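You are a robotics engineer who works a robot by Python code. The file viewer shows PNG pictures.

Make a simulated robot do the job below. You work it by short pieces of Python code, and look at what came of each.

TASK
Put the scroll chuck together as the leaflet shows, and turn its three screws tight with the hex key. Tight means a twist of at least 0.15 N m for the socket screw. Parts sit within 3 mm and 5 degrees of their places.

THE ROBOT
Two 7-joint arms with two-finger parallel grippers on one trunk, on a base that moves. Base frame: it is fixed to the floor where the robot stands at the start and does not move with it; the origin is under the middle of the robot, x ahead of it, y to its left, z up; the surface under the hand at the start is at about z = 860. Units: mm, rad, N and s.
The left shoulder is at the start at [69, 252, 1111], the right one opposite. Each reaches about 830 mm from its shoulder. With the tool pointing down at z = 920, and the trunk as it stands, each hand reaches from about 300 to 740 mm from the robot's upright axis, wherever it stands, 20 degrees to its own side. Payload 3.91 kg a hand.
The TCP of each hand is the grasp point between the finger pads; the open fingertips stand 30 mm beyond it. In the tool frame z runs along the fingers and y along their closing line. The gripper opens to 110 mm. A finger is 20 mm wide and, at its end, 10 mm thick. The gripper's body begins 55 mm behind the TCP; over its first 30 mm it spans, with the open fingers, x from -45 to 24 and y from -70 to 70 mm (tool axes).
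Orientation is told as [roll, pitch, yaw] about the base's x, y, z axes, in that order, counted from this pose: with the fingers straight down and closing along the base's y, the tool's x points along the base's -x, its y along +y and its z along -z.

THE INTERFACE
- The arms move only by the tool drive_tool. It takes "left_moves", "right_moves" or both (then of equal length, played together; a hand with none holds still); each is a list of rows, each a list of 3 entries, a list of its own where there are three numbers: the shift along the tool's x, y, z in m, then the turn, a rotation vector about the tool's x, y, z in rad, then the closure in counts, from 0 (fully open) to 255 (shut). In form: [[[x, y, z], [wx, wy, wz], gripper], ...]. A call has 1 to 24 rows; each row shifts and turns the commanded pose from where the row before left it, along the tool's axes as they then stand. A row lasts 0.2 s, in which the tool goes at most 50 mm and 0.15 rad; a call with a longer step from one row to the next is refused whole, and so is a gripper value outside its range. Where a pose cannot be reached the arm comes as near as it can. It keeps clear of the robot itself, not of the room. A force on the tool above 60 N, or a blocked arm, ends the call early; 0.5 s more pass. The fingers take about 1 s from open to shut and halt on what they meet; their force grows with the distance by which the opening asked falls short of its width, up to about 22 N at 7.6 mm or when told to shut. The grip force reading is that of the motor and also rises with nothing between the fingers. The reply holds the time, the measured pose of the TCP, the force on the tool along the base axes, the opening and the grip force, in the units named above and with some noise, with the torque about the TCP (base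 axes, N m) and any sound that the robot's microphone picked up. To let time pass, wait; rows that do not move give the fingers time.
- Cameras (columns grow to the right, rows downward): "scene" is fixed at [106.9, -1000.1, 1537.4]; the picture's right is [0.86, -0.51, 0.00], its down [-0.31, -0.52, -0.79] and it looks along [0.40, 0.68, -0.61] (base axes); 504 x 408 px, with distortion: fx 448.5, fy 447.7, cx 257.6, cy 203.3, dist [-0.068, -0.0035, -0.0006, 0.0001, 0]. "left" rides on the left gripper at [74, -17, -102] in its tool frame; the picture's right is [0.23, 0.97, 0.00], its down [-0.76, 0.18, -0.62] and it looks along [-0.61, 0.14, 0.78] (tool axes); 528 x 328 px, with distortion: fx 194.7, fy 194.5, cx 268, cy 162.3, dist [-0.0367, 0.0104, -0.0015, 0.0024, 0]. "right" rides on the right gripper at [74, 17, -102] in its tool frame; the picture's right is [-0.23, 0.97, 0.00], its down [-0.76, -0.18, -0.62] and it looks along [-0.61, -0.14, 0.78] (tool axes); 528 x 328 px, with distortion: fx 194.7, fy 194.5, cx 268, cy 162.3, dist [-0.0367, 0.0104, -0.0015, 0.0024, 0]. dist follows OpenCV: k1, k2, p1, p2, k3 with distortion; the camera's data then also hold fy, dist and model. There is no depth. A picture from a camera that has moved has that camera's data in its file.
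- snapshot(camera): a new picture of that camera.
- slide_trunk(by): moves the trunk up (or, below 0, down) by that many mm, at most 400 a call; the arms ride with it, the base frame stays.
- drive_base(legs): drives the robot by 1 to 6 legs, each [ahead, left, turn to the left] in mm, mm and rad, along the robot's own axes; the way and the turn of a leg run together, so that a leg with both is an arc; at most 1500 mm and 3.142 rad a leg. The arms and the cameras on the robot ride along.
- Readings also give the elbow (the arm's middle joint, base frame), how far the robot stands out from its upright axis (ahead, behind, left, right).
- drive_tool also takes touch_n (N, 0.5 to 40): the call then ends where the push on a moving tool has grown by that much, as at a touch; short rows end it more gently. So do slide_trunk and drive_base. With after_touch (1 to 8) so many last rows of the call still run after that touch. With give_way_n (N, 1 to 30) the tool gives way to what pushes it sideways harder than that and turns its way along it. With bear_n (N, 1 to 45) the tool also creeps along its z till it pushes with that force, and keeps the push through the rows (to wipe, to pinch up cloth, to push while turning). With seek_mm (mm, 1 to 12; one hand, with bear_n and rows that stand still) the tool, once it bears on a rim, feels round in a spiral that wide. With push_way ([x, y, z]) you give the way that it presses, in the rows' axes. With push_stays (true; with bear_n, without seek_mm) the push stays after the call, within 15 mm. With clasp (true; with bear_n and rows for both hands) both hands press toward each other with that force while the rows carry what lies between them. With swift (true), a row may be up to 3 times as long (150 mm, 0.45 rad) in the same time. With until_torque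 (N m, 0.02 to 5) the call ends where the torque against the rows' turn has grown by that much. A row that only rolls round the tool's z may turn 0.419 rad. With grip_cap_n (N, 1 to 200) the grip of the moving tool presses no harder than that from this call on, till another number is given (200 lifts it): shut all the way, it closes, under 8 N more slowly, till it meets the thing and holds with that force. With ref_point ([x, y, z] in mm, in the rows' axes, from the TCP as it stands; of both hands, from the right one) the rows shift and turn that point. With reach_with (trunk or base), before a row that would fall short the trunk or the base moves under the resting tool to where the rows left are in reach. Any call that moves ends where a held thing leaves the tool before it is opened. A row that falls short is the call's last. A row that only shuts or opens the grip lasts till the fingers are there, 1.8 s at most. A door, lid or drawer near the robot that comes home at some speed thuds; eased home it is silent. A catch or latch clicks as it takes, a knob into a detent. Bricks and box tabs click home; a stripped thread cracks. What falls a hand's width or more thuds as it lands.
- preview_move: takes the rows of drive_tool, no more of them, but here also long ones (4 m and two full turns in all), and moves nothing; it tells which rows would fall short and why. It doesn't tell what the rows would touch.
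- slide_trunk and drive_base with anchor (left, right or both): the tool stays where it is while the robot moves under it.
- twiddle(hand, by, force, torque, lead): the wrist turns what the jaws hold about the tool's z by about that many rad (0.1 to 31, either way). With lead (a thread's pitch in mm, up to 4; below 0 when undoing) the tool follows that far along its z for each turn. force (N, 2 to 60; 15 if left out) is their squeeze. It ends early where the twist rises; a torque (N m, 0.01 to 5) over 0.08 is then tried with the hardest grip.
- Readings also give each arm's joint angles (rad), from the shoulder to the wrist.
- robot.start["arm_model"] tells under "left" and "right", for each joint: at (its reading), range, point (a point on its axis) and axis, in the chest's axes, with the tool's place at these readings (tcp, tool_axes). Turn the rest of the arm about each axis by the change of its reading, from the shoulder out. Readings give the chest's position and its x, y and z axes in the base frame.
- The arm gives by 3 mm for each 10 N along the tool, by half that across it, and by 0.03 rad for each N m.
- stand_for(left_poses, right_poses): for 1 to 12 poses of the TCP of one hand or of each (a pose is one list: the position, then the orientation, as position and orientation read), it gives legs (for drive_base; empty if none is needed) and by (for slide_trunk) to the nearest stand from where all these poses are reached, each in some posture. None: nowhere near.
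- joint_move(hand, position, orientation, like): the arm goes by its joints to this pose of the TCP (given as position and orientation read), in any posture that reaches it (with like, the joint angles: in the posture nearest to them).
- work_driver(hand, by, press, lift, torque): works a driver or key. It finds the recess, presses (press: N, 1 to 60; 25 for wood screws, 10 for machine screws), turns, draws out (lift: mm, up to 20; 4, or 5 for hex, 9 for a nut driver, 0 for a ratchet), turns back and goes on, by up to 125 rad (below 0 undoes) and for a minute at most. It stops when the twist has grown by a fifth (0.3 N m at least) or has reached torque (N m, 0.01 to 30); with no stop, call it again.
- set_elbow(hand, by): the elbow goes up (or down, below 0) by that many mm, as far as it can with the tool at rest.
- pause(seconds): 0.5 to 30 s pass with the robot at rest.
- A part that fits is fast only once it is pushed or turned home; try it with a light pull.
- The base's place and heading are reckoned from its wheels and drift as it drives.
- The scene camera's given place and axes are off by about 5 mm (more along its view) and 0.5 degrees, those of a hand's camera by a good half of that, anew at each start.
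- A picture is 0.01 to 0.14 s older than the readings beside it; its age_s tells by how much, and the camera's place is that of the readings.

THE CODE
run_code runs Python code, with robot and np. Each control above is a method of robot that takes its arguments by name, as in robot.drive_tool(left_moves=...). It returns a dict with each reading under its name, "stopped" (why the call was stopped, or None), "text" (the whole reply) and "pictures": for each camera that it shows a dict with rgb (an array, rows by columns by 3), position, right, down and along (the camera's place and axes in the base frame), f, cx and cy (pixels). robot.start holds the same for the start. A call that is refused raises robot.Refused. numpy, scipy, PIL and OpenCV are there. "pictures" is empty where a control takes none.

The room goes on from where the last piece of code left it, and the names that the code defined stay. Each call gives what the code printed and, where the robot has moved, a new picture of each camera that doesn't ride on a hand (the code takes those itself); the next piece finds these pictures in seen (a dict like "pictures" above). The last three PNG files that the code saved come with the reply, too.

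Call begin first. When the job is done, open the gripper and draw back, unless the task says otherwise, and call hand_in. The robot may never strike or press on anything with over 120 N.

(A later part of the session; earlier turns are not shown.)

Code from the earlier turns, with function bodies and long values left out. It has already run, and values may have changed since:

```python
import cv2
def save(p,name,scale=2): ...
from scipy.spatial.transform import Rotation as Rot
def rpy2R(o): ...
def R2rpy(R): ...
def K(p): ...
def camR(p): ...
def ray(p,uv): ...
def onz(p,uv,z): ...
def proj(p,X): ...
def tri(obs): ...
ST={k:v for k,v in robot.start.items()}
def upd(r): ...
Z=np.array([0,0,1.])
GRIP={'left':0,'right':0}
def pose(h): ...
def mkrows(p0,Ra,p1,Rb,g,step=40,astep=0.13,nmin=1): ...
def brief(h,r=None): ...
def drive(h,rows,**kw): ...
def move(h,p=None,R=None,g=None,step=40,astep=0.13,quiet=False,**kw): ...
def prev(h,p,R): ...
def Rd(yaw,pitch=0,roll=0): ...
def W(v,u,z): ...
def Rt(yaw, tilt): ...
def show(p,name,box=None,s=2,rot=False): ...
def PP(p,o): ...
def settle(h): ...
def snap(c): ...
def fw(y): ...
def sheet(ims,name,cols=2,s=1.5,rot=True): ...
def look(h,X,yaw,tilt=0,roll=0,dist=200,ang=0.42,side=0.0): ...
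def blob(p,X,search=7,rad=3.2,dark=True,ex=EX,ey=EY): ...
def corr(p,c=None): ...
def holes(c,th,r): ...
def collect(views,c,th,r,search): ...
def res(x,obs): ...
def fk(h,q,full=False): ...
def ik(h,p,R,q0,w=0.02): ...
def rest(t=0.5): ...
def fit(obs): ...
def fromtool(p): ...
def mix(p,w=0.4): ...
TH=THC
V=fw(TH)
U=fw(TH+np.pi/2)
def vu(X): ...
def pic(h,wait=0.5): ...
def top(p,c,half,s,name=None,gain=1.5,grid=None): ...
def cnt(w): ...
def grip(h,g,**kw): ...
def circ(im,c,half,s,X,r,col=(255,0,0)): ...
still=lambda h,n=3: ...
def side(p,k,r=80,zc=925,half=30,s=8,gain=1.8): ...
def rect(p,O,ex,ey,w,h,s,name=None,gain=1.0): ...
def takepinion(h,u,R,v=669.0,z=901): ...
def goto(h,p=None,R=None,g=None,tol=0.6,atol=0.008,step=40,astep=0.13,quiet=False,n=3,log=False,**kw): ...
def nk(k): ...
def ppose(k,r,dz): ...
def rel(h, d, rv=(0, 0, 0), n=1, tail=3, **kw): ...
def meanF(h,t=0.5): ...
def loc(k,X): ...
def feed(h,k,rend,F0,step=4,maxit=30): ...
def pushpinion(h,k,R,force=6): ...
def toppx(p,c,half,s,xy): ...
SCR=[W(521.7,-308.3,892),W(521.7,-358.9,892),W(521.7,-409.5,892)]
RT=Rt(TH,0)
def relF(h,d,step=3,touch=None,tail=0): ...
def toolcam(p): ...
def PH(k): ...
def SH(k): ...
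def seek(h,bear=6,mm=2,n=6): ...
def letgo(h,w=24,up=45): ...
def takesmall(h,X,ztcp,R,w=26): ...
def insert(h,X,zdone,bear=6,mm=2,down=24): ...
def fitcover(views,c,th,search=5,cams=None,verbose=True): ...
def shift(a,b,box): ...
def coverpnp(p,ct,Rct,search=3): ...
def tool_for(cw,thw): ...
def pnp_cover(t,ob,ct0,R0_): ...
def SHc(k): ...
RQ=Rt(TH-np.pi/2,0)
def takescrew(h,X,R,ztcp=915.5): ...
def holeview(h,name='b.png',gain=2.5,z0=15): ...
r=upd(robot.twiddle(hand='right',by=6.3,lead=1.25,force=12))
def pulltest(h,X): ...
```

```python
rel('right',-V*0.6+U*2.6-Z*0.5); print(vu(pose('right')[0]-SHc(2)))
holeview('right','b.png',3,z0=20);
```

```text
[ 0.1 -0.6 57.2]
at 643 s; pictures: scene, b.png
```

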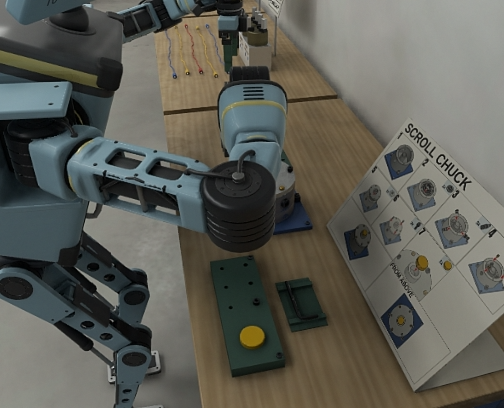

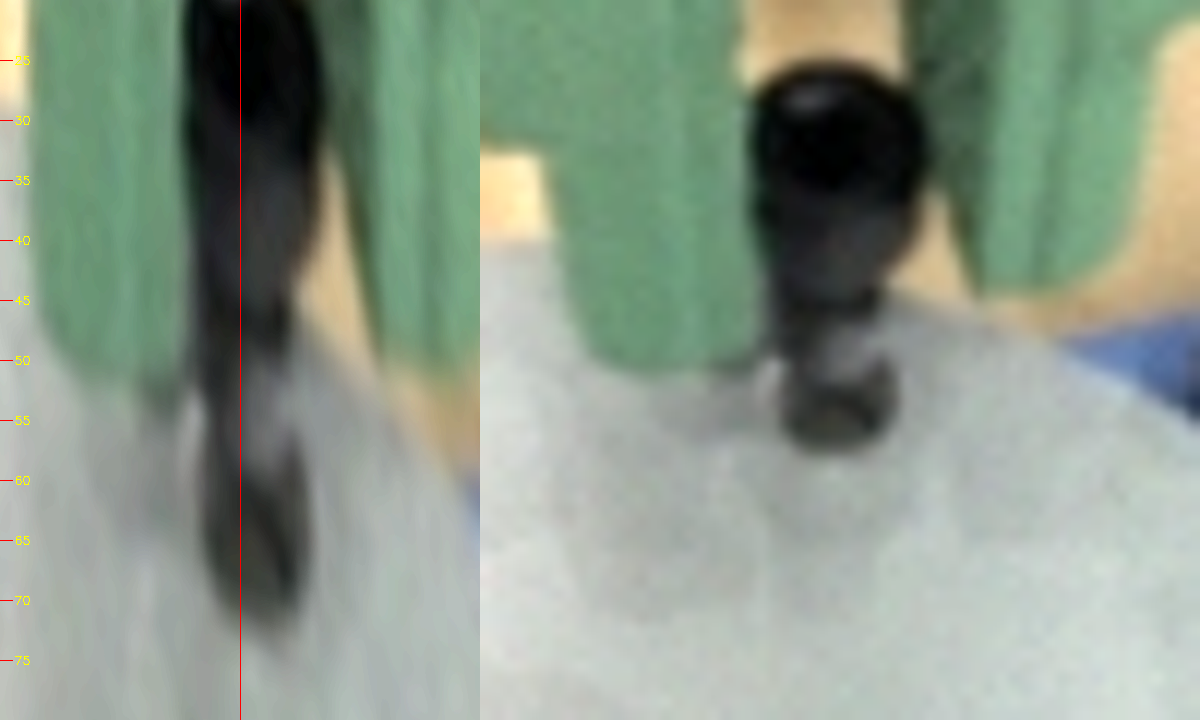

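```python
rel('right',-V*0.3+U*1.3,tail=1)
insert('right',SHc(2),38,bear=5,down=20)
holeview('right','b.png',3);brief('right')
```

```text
touch [ 0.27  1.55 36.8 ] True
bear [ 0.37  1.58 36.7 ] [-0.08, -0.4, 3.69] None
right pos [487.9, -328.1, 994.1] rpy [-0.006, 0.001, -1.872] F [-0.1, -1.1, 3.1] T [0.0, 0.0, -0.05] w 11.9 gf 21.9 stop: None
at 650 s; pictures: scene, b.png
```

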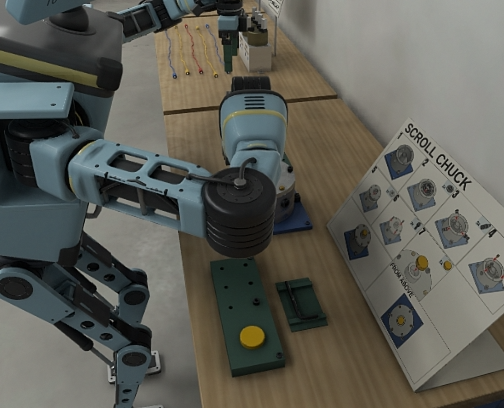

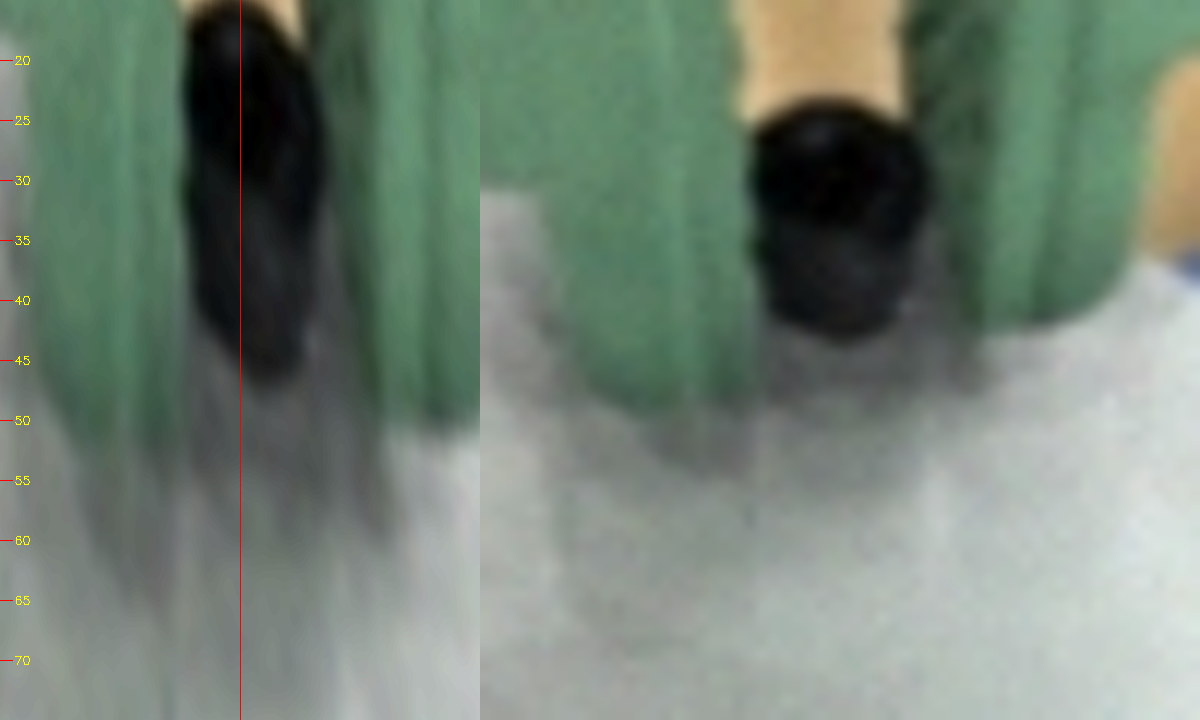

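```python
def startscrew(h,X):
    r=upd(robot.twiddle(hand=h,by=6.3,lead=1.25,force=12))
    print(r.get('fingers rolled'),r['stopped'],vu(pose(h)[0]-X))
    GRIP[h]=cnt(ST[h+'_gripper_width'])
    return pulltest(h,X)
ok=startscrew('right',SHc(2))
if ok:
    letgo('right',24,60)
    move('right',np.r_[SCR[2][:2],1050],RQ,quiet=True)
    off=takescrew('right',SCR[2],RQ)
    move('right',np.r_[SCR[2][:2],1055],RQ,quiet=True)
    move('right',SHc(1)+Z*95,RQ)
    goto('right',SHc(1)+Z*58,RQ,n=2,log=True)
    holeview('right','b.png',3,z0=20);print(ST['right_joint angles'])
```

```text
6.301 None [ 0.57  0.59 34.  ]
right pos [487.9, -329.1, 991.5] rpy [-0.006, 0.005, -1.896] F [0.1, -0.4, -0.2] T [0.02, 0.0, -0.02] w 12.4 gf 22.2 stop: None
pull True 0.0 [ 0.19  0.71 -0.23]
right pos [489.0, -328.9, 993.0] rpy [-0.009, 0.004, -1.893] F [0.2, -0.4, 0.2] T [-0.01, 0.01, 0.0] w 24.3 gf 0.2 stop: None
right pos [377.5, -546.0, 933.0] rpy [0.001, -0.003, -1.871] F [0.2, 0.1, 0.3] T [0.06, 0.0, -0.03] w 22.8 gf 0.1 stop: None
right pos [377.2, -544.1, 915.7] rpy [0.003, -0.004, -1.872] F [-0.5, 0.3, 0.0] T [-0.01, 0.01, 0.02] w 12.4 gf 21.8 stop: None
grasp offset [-0.6   1.11 23.7 ] [ 0.08  0.09 -0.2 ]
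right pos [523.2, -211.0, 1053.8] rpy [-0.001, 0.0, -1.868] F [0.5, 0.7, 0.2] T [0.0, 0.01, -0.01] w 12.4 gf 21.6 stop: None
  err [-1.16 -1.96 -0.4 ] [-0.001, -0.001, -0.003]
  err [-1.   -1.49  0.4 ] [-0.001, -0.001, -0.003]
  err [ 0.67 -0.45  0.7 ] [-0.001, 0.0, 0.005]
right pos [524.0, -212.7, 1016.1] rpy [-0.001, 0.0, -1.866] F [0.3, -0.4, 1.1] T [0.0, -0.01, 0.03] w 12.4 gf 22.0 stop: None
[1.922, 0.323, -1.449, 1.901, -1.567, 1.688, 0.0]
at 701 s; pictures: scene, b.png
```

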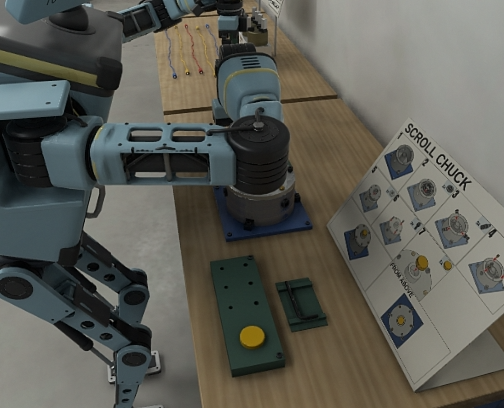

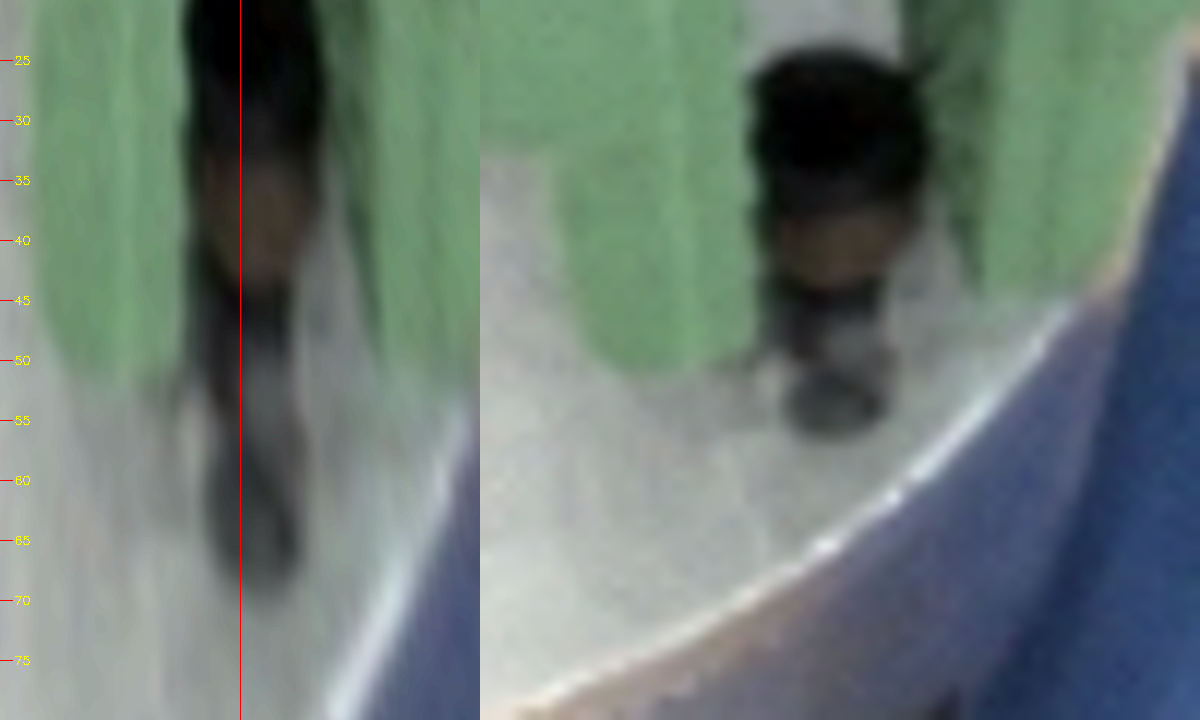

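```python
rel('right',-V*0.7+U*0.4,tail=1)
insert('right',SHc(1),38,bear=5,down=21)
holeview('right','b.png',3);brief('right')
if (pose('right')[0]-SHc(1))[2]<37.5:
    ok=startscrew('right',SHc(1))
```

```text
touch [ 0.47 -1.14 38.2 ] False
bear [ 1.57  0.04 35.5 ] [2.8, 0.26, 3.24] None
right pos [525.0, -212.5, 992.9] rpy [0.002, 0.004, -1.869] F [3.5, 0.0, 4.9] T [0.0, -0.06, 0.0] w 12.4 gf 22.2 stop: None
6.301 None [ 1.77 -0.63 35.7 ]
right pos [525.0, -213.2, 993.1] rpy [-0.006, -0.001, -1.894] F [0.8, 0.1, -0.2] T [0.0, 0.0, 0.01] w 12.2 gf 22.2 stop: None
pull False 0.0 [-0.51  0.56 -3.46]
at 735 s; pictures: scene, b.png
```

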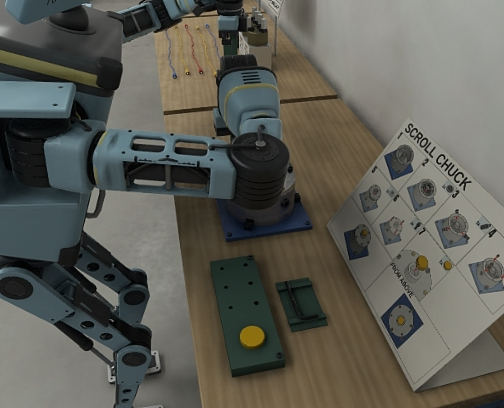

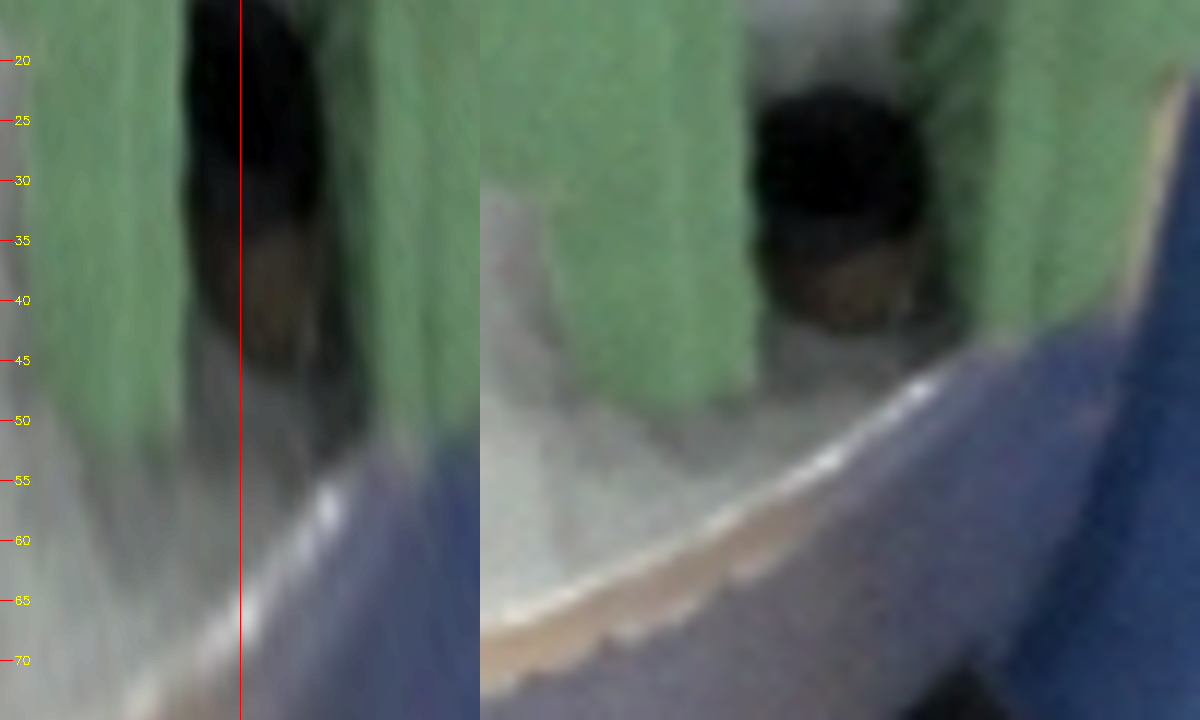

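```python
rel('right',-Z*1.5,tail=0)
letgo('right',24,70)
move('right',W(560,-300,1060),RQ,g=0,quiet=True)
VX=[]
for X,a in [(W(598,-405,875),dict(yaw=TH,dist=180,ang=0.45)),(W(598,-405,875),dict(yaw=TH-1.4,dist=180,ang=0.5)),(W(598,-405,875),dict(yaw=TH-2.6,dist=180,ang=0.5))]:
    tp,R=look('right',X,side=-0.08,**a); tp[2]=max(tp[2],940); print(vu(tp))
    r=prev('right',tp,R)
    if 'every row' not in r['text']: continue
    move('right',tp,R); VX.append(pic('right'))
sheet([p['rgb'] for p in VX],'a.png',rot=True)
sheet([top(p,W(598,-405,875),70,5,grid=10,gain=2.5) for p in VX],'b.png',rot=False,s=1)
```

```text
right pos [524.2, -213.4, 992.3] rpy [-0.006, 0.0, -1.894] F [-0.7, -1.0, -0.1] T [0.0, 0.0, 0.01] w 24.4 gf 0.0 stop: None
[ 593.96 -407.62  940.  ]
every row is in reach
right pos [448.5, -564.8, 940.9] rpy [-0.001, 0.0, -0.293] F [-0.1, -0.4, -0.6] T [0.01, -0.01, 0.0] w 110.0 gf 0.0 stop: None
[ 593.38 -393.6   940.  ]
every row is in reach
right pos [449.9, -550.1, 939.2] rpy [-0.003, -0.001, -1.704] F [0.3, -0.5, -0.2] T [0.01, 0.01, 0.01] w 110.0 gf 0.1 stop: None
[ 606.95 -396.56  940.  ]
every row is in reach
right pos [460.8, -559.9, 941.7] rpy [-0.003, 0.006, -2.902] F [0.6, -0.4, 0.4] T [0.01, -0.01, -0.04] w 110.0 gf 0.0 stop: None
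at 749 s; pictures: scene, a.png, b.png
```

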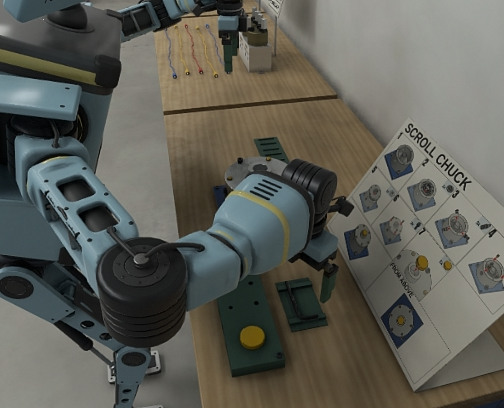

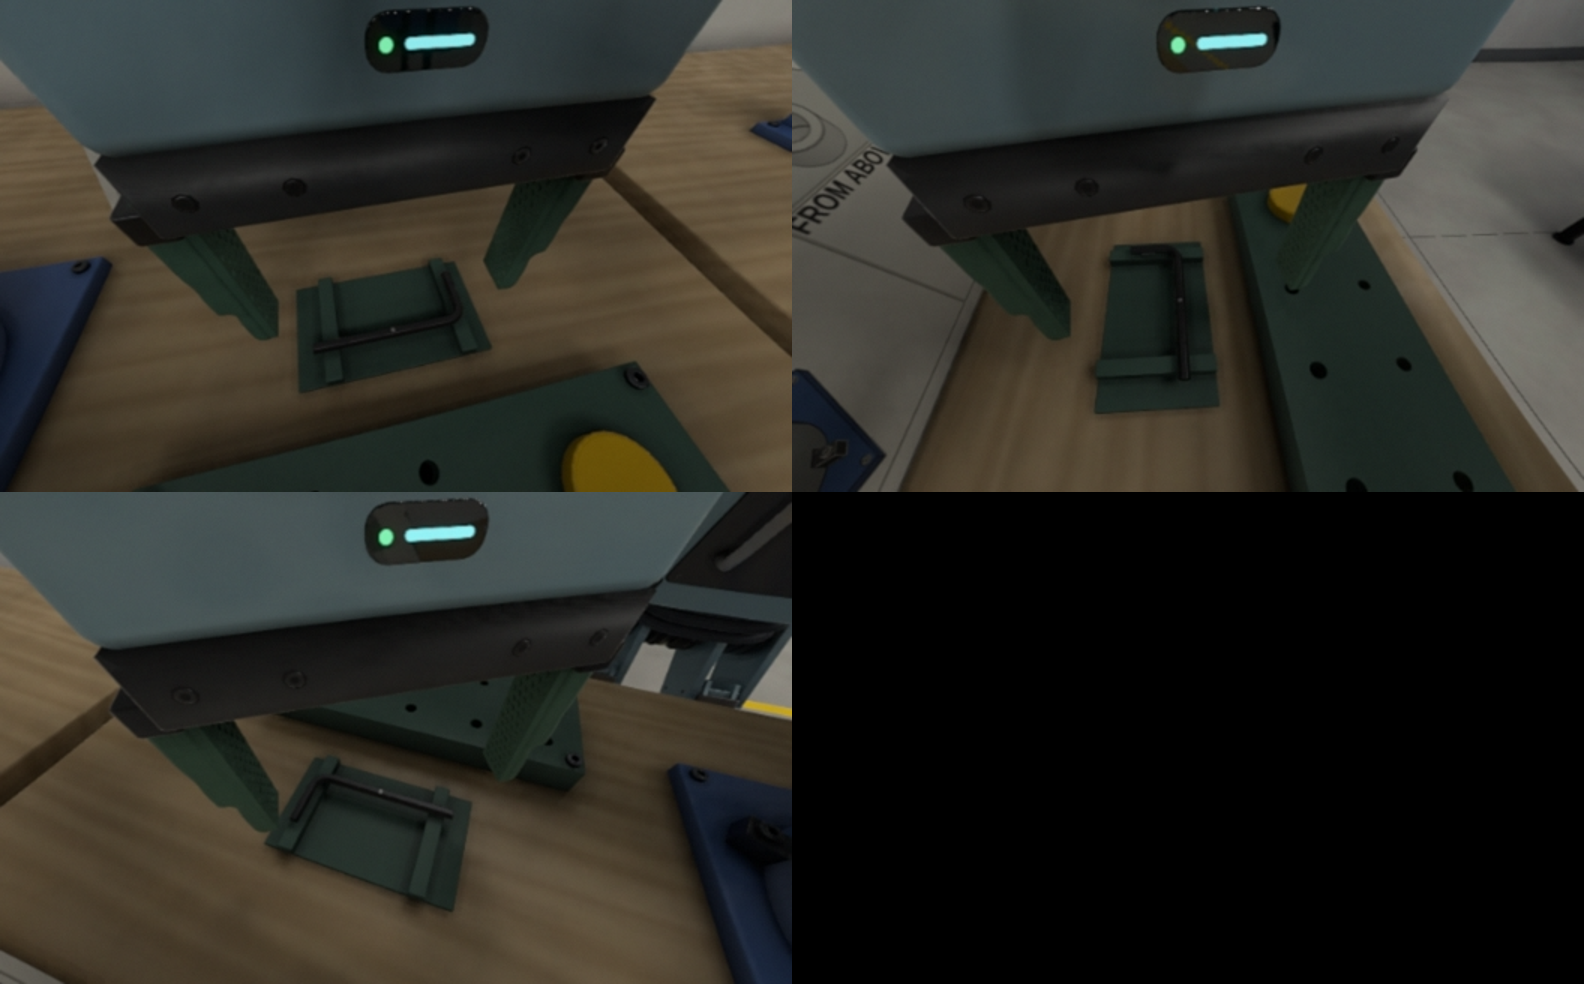

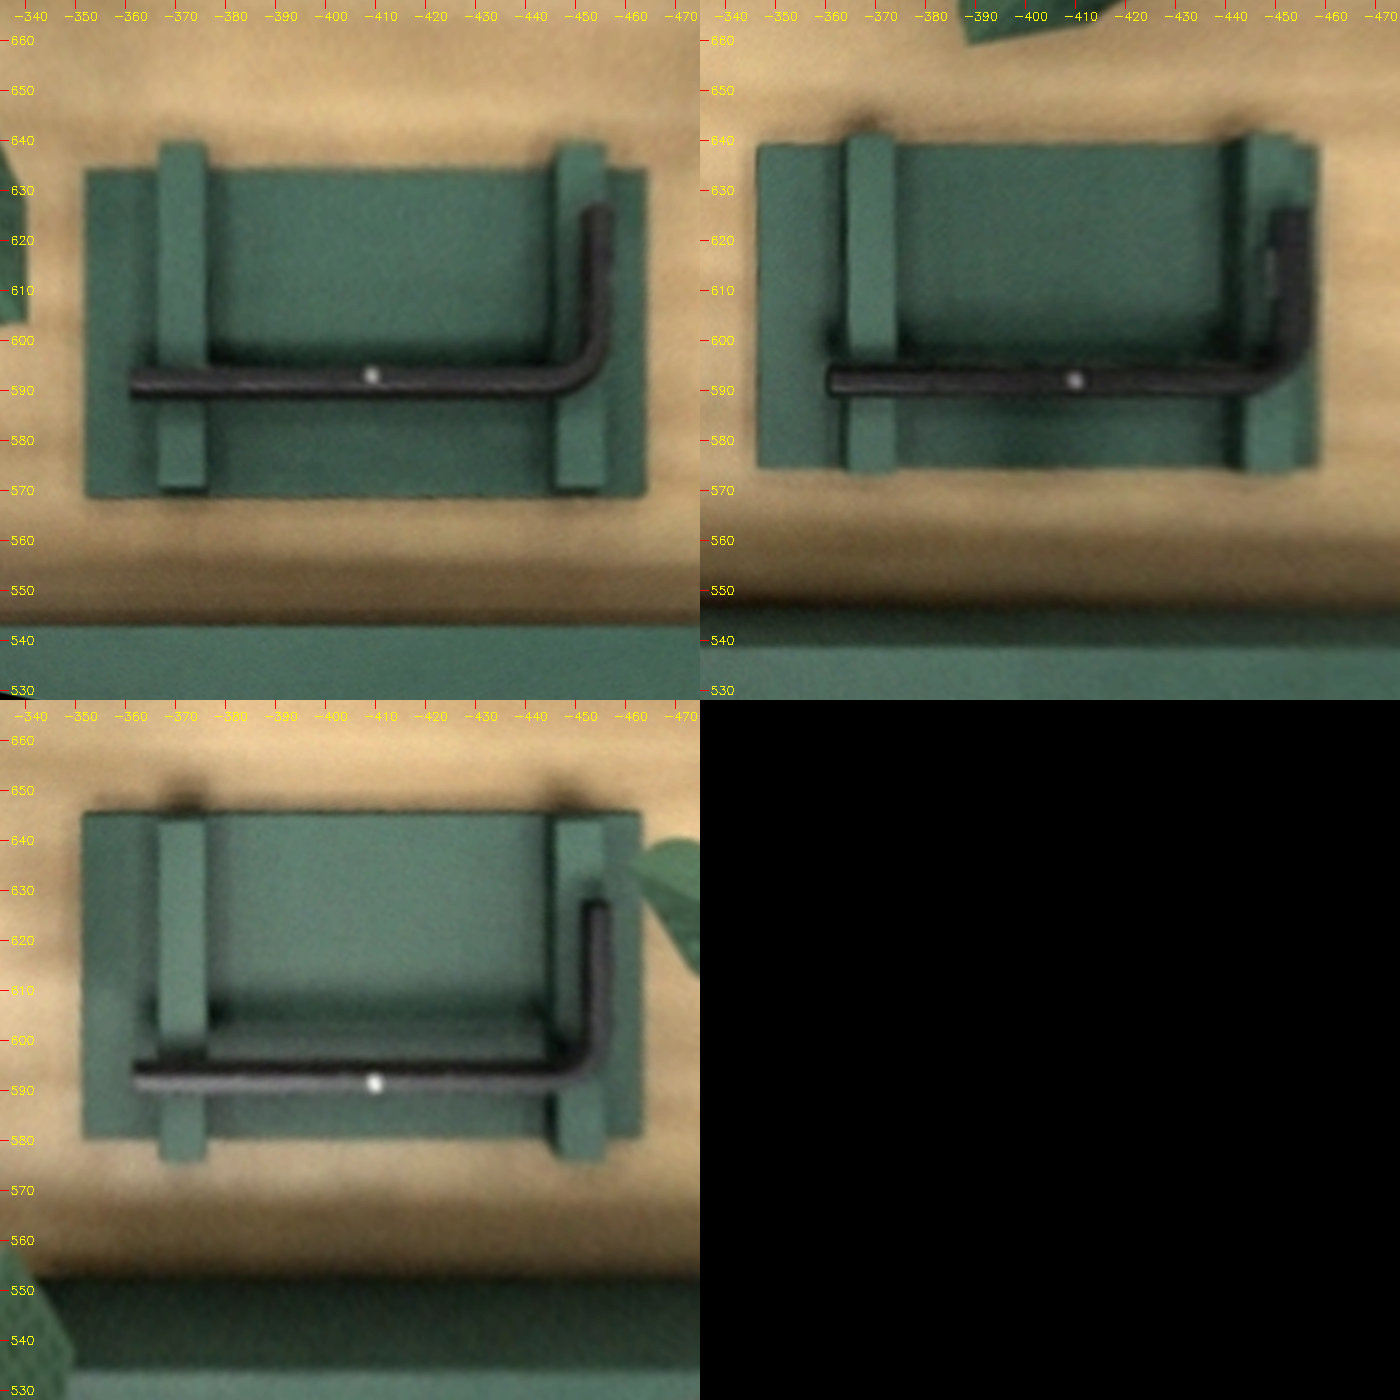

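```python
offs=[(0,0),(700,0),(0,700)]
for n,l in {'dot':[(372,376),(1075,380),(375,1083)],'rail':[(159,143),(848,134),(159,821)],'plate':[(85,169),(757,145),(82,814)]}.items():
    X,e=tri([toppx(p,W(598,-405,875),70,5,np.array(xy)-o) for p,xy,o in zip(VX,l,offs)]);print(n,vu(X),e)
qR=np.array(ST['right_joint angles']);qL=np.array(ST['left_joint angles'])
def Rhoriz(phi,tilt=np.pi/2): # tool z toward heading phi, tool x down
    return Rt(phi+np.pi,-tilt)
for H in (W(520,-20,1090),W(560,0,1100),W(600,40,1080)):
  for phi in (TH+np.pi/2,TH+1.1,TH+0.8):
    Rr=Rhoriz(phi); q=np.array([2.0,0.7,-1.4,2.0,-1.5,1.6,-0.1])
    for s in np.linspace(0,1,6): q,e,m=ik('right',H,Rt(phi+np.pi,-s*np.pi/2),q)
    ql,el,ml=ik('left',H+Rr[:,2]*22+Z*60,Rt(phi-np.pi/2,0),qL)
    print(vu(H),round(phi-TH,2),q,round(e,3),round(m,2),ql,round(el,3),round(ml,2))
```

```text
dot [ 592.13 -409.41  876.39] [array([-0.2, -0.1]), array([0.1, 0.2]), array([-0.3, -0.1])]
rail [ 642.74 -366.23  869.87] [array([-0.2, -0.1]), array([0.2, 0.2]), array([-0.4, -0.1])]
plate [ 642.62 -349.07  861.69] [array([-0.1, -0.3]), array([0.3, 0.4]), array([-0.5, -0.1])]
[ 520.  -20. 1090.] 1.57 [ 1.19  0.76 -1.03  2.25 -1.19  0.41 -0.78] 0.0 0.26 [ 2.38  0.33 -1.52  1.93  2.01 -1.61  1.61] 0.0 0.4
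[ 520.  -20. 1090.] 1.1 [ 0.54  0.24 -0.5   2.51 -2.37  0.93 -0.18] 0.001 0.0 [ 2.37  0.32 -1.52  1.89  2.   -1.61  1.11] 0.0 0.39
[ 520.  -20. 1090.] 0.8 [ 0.3  -0.01 -0.52  2.51 -2.67  0.83 -0.35] 0.165 0.0 [ 2.37  0.31 -1.53  1.86  2.   -1.62  0.8 ] 0.0 0.39
[ 560.    0. 1100.] 1.57 [ 1.27  0.66 -1.03  2.11 -1.14  0.46 -0.81] 0.0 0.41 [ 2.39  0.38 -1.55  1.82  2.   -1.64  1.47] 0.0 0.37
[ 560.    0. 1100.] 1.1 [ 0.71  0.24 -0.56  2.37 -2.38  0.89 -0.11] 0.001 0.14 [ 2.38  0.36 -1.56  1.78  2.   -1.65  0.97] 0.0 0.36
[ 560.    0. 1100.] 0.8 [ 0.48 -0.07 -0.56  2.46 -2.86  1.03 -0.16] 0.001 0.0 [ 2.38  0.35 -1.56  1.76  1.99 -1.65  0.66] 0.0 0.36
[ 600.   40. 1080.] 1.57 [ 1.3   0.51 -1.08  1.9  -1.09  0.49 -0.93] 0.0 0.62 [ 2.35  0.47 -1.61  1.78  1.94 -1.64  1.32] 0.0 0.37
[ 600.   40. 1080.] 1.1 [ 0.79  0.18 -0.65  2.17 -2.4   0.77 -0.15] 0.0 0.34 [ 2.34  0.45 -1.61  1.74  1.94 -1.64  0.83] 0.0 0.37
[ 600.   40. 1080.] 0.8 [ 0.51 -0.17 -0.56  2.25 -2.86  0.92 -0.25] 0.002 0.0 [ 2.34  0.43 -1.61  1.71  1.93 -1.64  0.52] 0.0 0.37
at 749 s; pictures: none, as the robot has not moved
```

```python
KG=W(592.2,-398,896)
move('right',KG+Z*60,RQ,g=cnt(20))
goto('right',KG+Z*16,RQ,n=3,tol=0.7,log=True)
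e=pose('right')[0]-KG
r=relF('right',-np.array([e[0]*.5,e[1]*.5,e[2]]),step=2,touch=3);print(r['stopped'],vu(pose('right')[0]))
pK0=pic('right')
grip('right',255); gK=pose('right'); print(vu(gK[0]),meanF('right'))
relF('right',Z*30,step=4)
pK1=pic('right');brief('right')
sheet([np.clip(p['rgb'][40:200,170:370]*2.0,0,255).astype('u1') for p in (pK0,pK1)],'a.png',s=4)
```

```text
right pos [449.7, -555.0, 954.2] rpy [0.0, -0.001, -1.866] F [-0.8, 0.7, -0.4] T [-0.01, 0.01, 0.04] w 19.4 gf 0.1 stop: None
  err [1.27 1.   0.9 ] [-0.002, -0.0, -0.006]
  err [-0.85  1.08 -0.2 ] [-0.002, -0.0, -0.006]
  err [-1.37 -0.97  1.7 ] [-0.001, -0.001, 0.004]
  err [ 0.37 -1.16 -0.5 ] [-0.001, 0.001, 0.004]
right pos [448.2, -556.4, 911.5] rpy [-0.001, -0.001, -1.867] F [0.0, 0.3, -0.8] T [0.0, -0.02, 0.02] w 19.4 gf 0.0 stop: None
None [ 591.36 -397.65  894.9 ]
right pos [447.5, -554.6, 895.0] rpy [-0.001, -0.001, -1.867] F [0.1, -0.4, 0.0] T [-0.02, 0.02, -0.03] w 6.2 gf 22.1 stop: None
[ 591.36 -397.65  895.  ] [-0.24 -0.14 -0.47]
right pos [448.2, -554.4, 925.1] rpy [-0.001, 0.001, -1.867] F [0.1, 0.5, 0.8] T [0.0, -0.01, -0.02] w 6.2 gf 22.2 stop: None
at 762 s; pictures: scene, a.png
```

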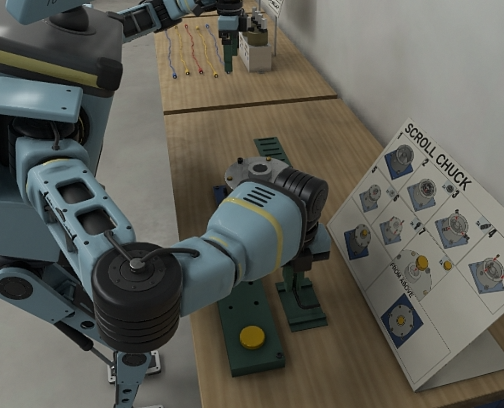

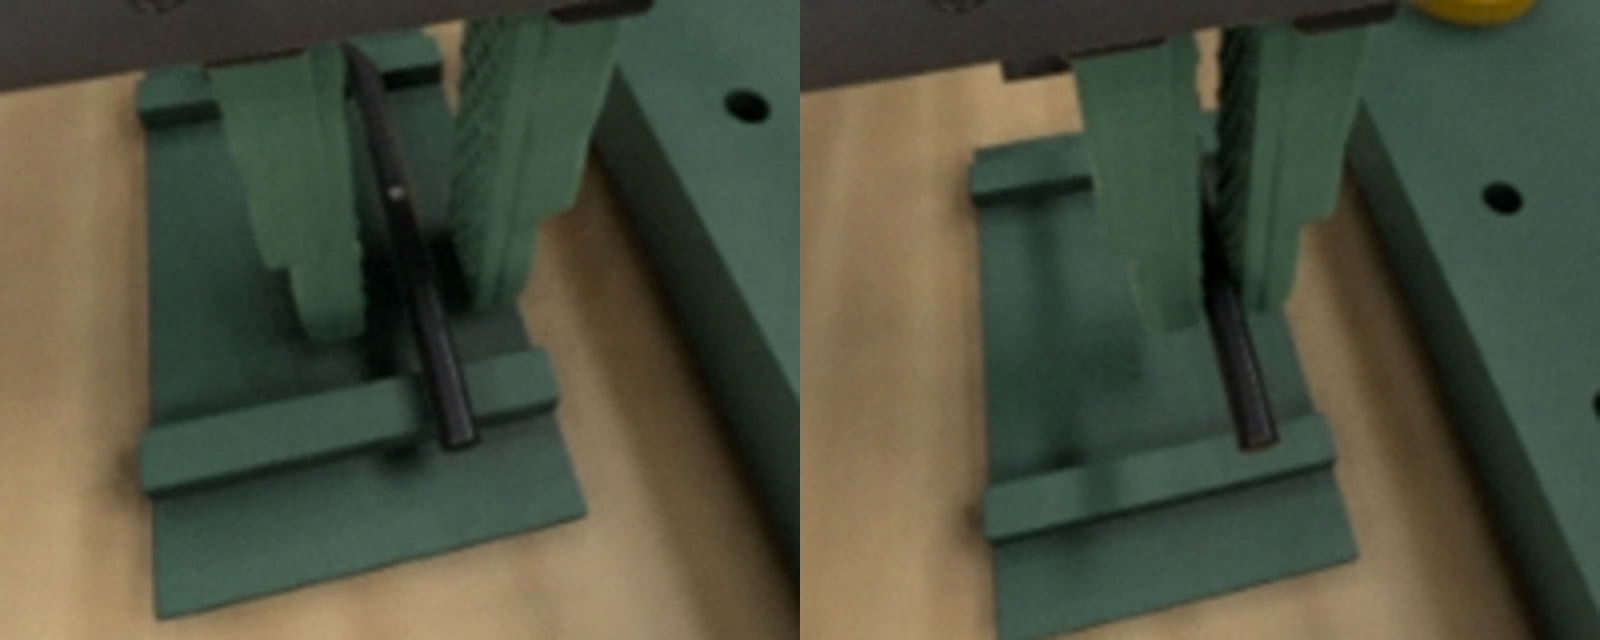

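```python
move('left',W(580,270,1200),RT,g=cnt(30))
move('right',W(580,-380,1080),RQ)
move('right',W(570,-200,1120),RQ)
HO=W(580,50,1100); RHO=Rhoriz(TH+np.pi/2)
r=prev('right',HO,RHO)
if 'every row' in r['text']:
    move('right',HO,RHO,step=25,astep=0.1)
    goto('right',HO,RHO,n=2,log=True); print(ST['right_joint angles'])
pk=pic('left');show(pk,'a.png',s=2,rot=True)
```

```text
left pos [634.9, 88.3, 1200.8] rpy [-0.001, 0.0, -0.303] F [0.6, 0.0, -1.0] T [0.05, -0.02, -0.01] w 30.7 gf 0.1 stop: None
right pos [441.2, -532.7, 1080.2] rpy [0.001, -0.002, -1.874] F [0.0, 0.3, -0.3] T [0.03, 0.01, -0.01] w 6.2 gf 21.9 stop: None
right pos [488.0, -359.8, 1120.9] rpy [0.002, -0.004, -1.869] F [-0.7, 0.3, -0.3] T [0.03, -0.01, 0.02] w 6.2 gf 21.9 stop: None
every row is in reach
right pos [566.4, -124.7, 1099.2] rpy [2.992, 1.568, 1.119] F [0.8, 0.3, 0.1] T [-0.01, 0.0, 0.03] w 6.2 gf 21.5 stop: None
  err [-0.71 -0.04  0.6 ] [-0.001, 0.0, -0.0]
  err [-0.29  0.3  -1.1 ] [-0.001, -0.002, 0.0]
  err [0.22 0.35 0.7 ] [0.001, 0.0, -0.0]
right pos [569.2, -123.3, 1100.7] rpy [2.854, 1.571, 0.982] F [0.5, -0.3, 0.7] T [0.0, -0.01, 0.01] w 6.2 gf 22.0 stop: None
[1.342, 0.501, -1.082, 1.977, -1.248, 0.449, -0.726]
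at 773 s; pictures: scene, a.png
```

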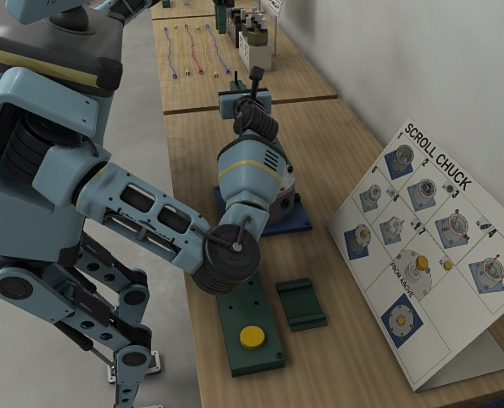

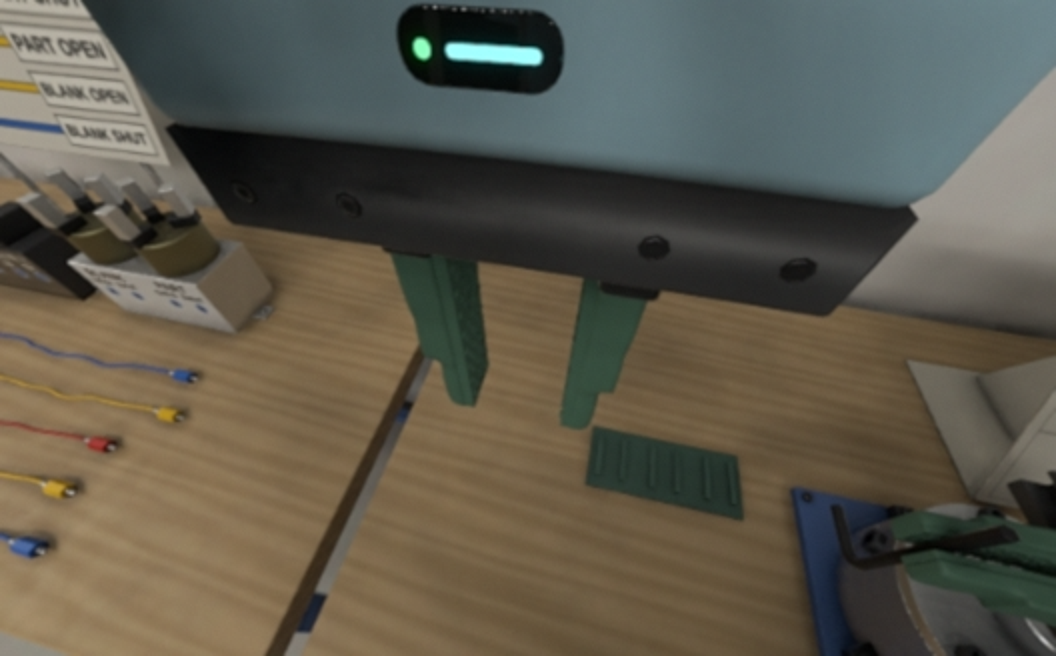

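```python
HO=W(580,50,1130)
move('right',HO,RHO)
rows=[[[0,0,0],[0,0,float(np.pi/16)],255]]*16
r=robot.preview_move(right_moves=rows);print(r['text'])
if 'every row' in r['text']:
    drive('right',rows)
    RHO=RHO@Rot.from_euler('z',np.pi).as_matrix()
    goto('right',HO,RHO,n=2,log=True); print(ST['right_joint angles'],RHO)
pk=pic('left');show(pk,'a.png',s=2,rot=True)
```

```text
right pos [568.1, -122.4, 1129.3] rpy [2.44, 1.569, 0.57] F [0.2, 0.7, 0.3] T [0.01, 0.02, 0.03] w 6.2 gf 21.6 stop: None
every row is in reach
  err [ 1.42 -2.52  0.7 ] [0.003, -0.002, 0.002]
  err [-1.35  1.02 -0.7 ] [-0.006, 0.001, -0.007]
  err [-0.82  0.66 -0.7 ] [-0.003, -0.001, -0.002]
right pos [568.3, -122.7, 1129.3] rpy [1.214, -1.569, 0.054] F [0.4, -0.2, 0.2] T [0.01, 0.0, 0.0] w 6.2 gf 21.6 stop: None
[1.817, 0.595, -1.553, 2.004, -0.096, 0.162, 1.531] [[ 0.   -0.96  0.3 ]
 [-0.    0.3   0.96]
 [-1.   -0.   -0.  ]]
at 781 s; pictures: scene, a.png
```

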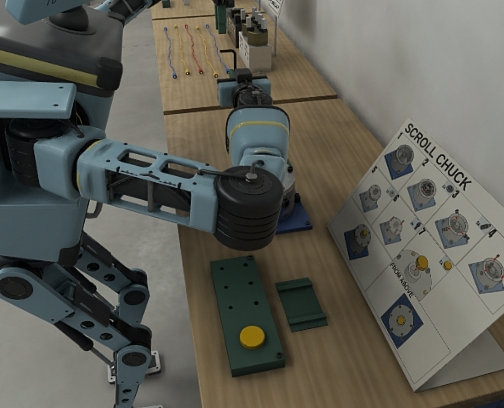

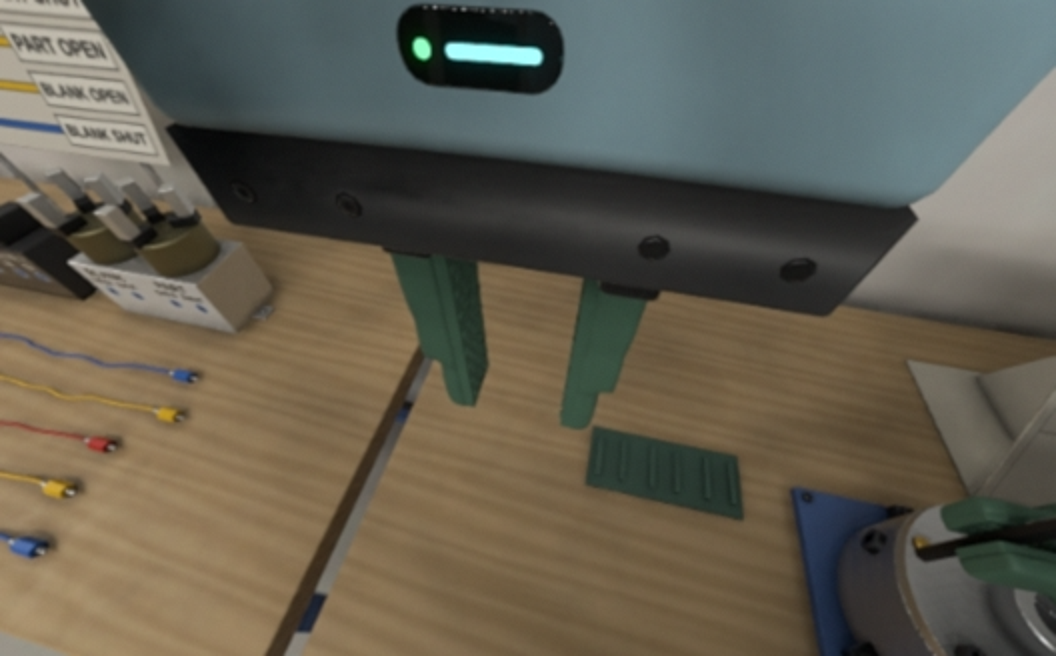

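```python
HO=W(580,50,1112)
goto('right',HO,RHO,n=1)
def keypts():
    p,R=pose('right'); return {n:p+R@np.array(x) for n,x in dict(tip=(36.6,0,21.8),bend=(-56.3,0,21.8),end=(-56.3,35,21.8)).items()}
kp=keypts(); print({n:vu(x) for n,x in kp.items()})
VK2=[]
for tp,R in [(W(580,150,1170),Rt(TH-np.pi/2,0)),(W(580,72,1230),RT)]:
    if len(VK2): move('left',W(580,150,1230),RT)
    r=prev('left',tp,R)
    if 'every row' in r['text']:
        move('left',tp,R); VK2.append(pic('left'));print(ST['left_joint angles'])
def overlay(p,pts,box,s=5,gain=2):
    im=cv2.resize(np.clip(p['rgb'][box[1]:box[3],box[0]:box[2]]*float(gain),0,255).astype('u1'),None,fx=s,fy=s,interpolation=cv2.INTER_CUBIC)
    for X in pts:
        q=(proj(p,X)[0]-box[:2]+.5)*s-.5; cv2.circle(im,(int(q[0]),int(q[1])),4,(255,0,0),1)
    return im
sheet([overlay(p,kp.values(),(190,20,350,200)) for p in VK2],'a.png',s=1)
```

```text
right pos [567.3, -122.7, 1113.2] rpy [1.051, -1.569, 0.227] F [-0.2, 0.3, 0.2] T [-0.01, 0.02, -0.02] w 6.2 gf 22.7 stop: None
{'tip': array([ 578.02,   72.13, 1076.58]), 'bend': array([ 578.16,   72.22, 1169.48]), 'end': array([ 543.16,   71.97, 1169.54])}
every row is in reach
left pos [599.2, -27.9, 1169.4] rpy [-0.003, -0.004, -1.873] F [0.7, 1.0, 0.5] T [0.04, -0.03, -0.02] w 30.7 gf 0.2 stop: None
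[2.267, 0.719, -1.424, 1.916, 1.932, -1.813, -0.309]
left pos [597.5, -26.1, 1229.5] rpy [-0.001, -0.005, -0.305] F [-0.4, 0.5, 0.1] T [0.01, 0.0, 0.0] w 30.7 gf 0.1 stop: None
every row is in reach
left pos [578.0, -102.1, 1230.6] rpy [0.005, 0.003, -0.294] F [0.5, 0.5, -0.1] T [-0.01, 0.03, 0.02] w 30.7 gf 0.1 stop: None
[2.506, 0.473, -1.564, 1.702, 2.105, -1.758, 1.288]
at 792 s; pictures: scene, a.png
```

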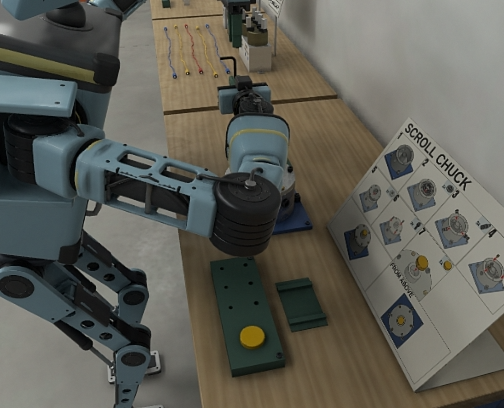

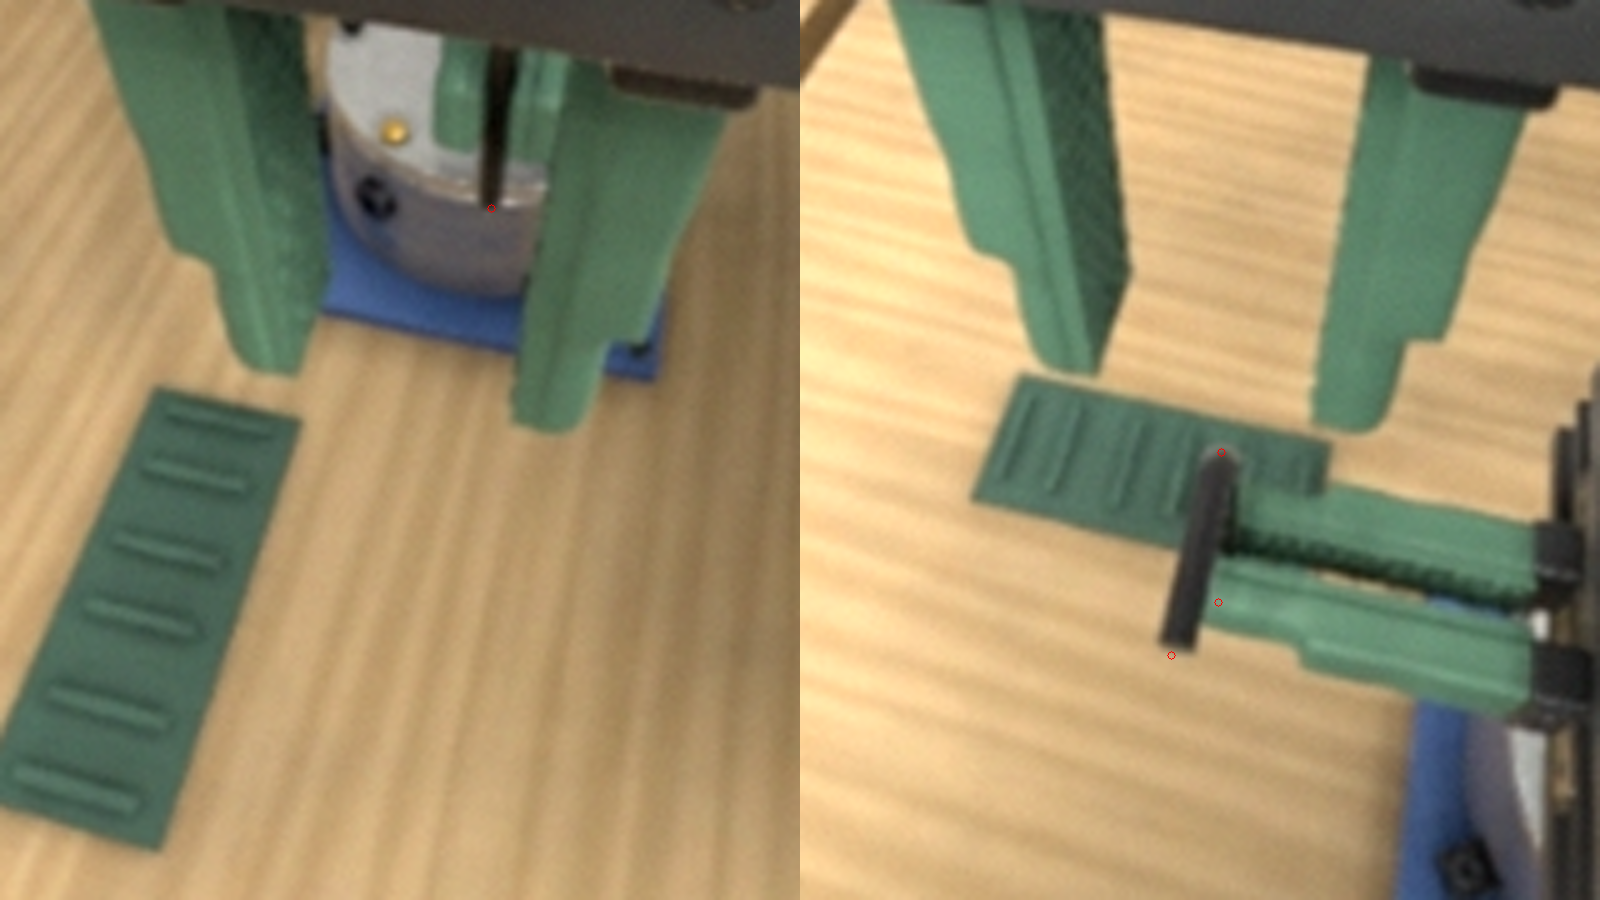

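```python
kp=keypts(); LG=kp['bend']+Z*7.5-U*0.3
goto('left',LG+Z*15,RT,g=cnt(22),n=2,step=15,log=True)
goto('left',LG,RT,n=3,step=5,tol=0.7,atol=0.005,log=True)
pL0=pic('left')
grip('left',255);brief('right'); gL=pose('left');gR=pose('right')
print(vu(gL[0]-keypts()['bend']),Rot.from_matrix(gL[1].T@RT).as_rotvec().round(4).tolist())
pL1=pic('left')
sheet([overlay(p,[],(190,20,350,200)) for p in (pL0,pL1)],'a.png',s=1)
```

```text
err [-4.72 -0.63 -0.27] [0.002, 0.002, -0.004]
  err [-1.55 -1.43 -0.37] [0.002, 0.002, -0.004]
  err [-0.44 -0.25 -1.17] [0.002, -0.0, 0.006]
left pos [572.9, -102.4, 1191.0] rpy [0.002, 0.0, -0.294] F [-0.5, -0.8, -0.2] T [0.0, -0.02, 0.03] w 21.9 gf 0.1 stop: None
  err [ 1.4  -1.14  0.23] [-0.008, -0.0, -0.005]
  err [1.63 0.81 1.43] [0.001, 0.002, -0.005]
  err [-2.03 -0.53 -0.47] [0.003, 0.001, 0.005]
  err [ 0.22 -0.04  0.63] [0.003, 0.001, 0.005]
left pos [573.6, -102.4, 1177.8] rpy [0.003, -0.001, -0.295] F [0.4, 0.2, 0.0] T [-0.03, -0.02, -0.02] w 21.9 gf 0.0 stop: None
left pos [573.7, -102.0, 1177.8] rpy [0.002, -0.001, -0.305] F [-0.7, 0.4, 0.1] T [0.03, 0.0, -0.02] w 5.5 gf 22.0 stop: None
right pos [567.0, -123.0, 1113.3] rpy [0.933, -1.569, 0.343] F [-0.5, -0.7, -0.4] T [-0.03, -0.03, 0.0] w 6.2 gf 21.9 stop: None
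[0.23 0.18 8.22] [0.002, 0.001, -0.0051]
at 802 s; pictures: scene, a.png
```

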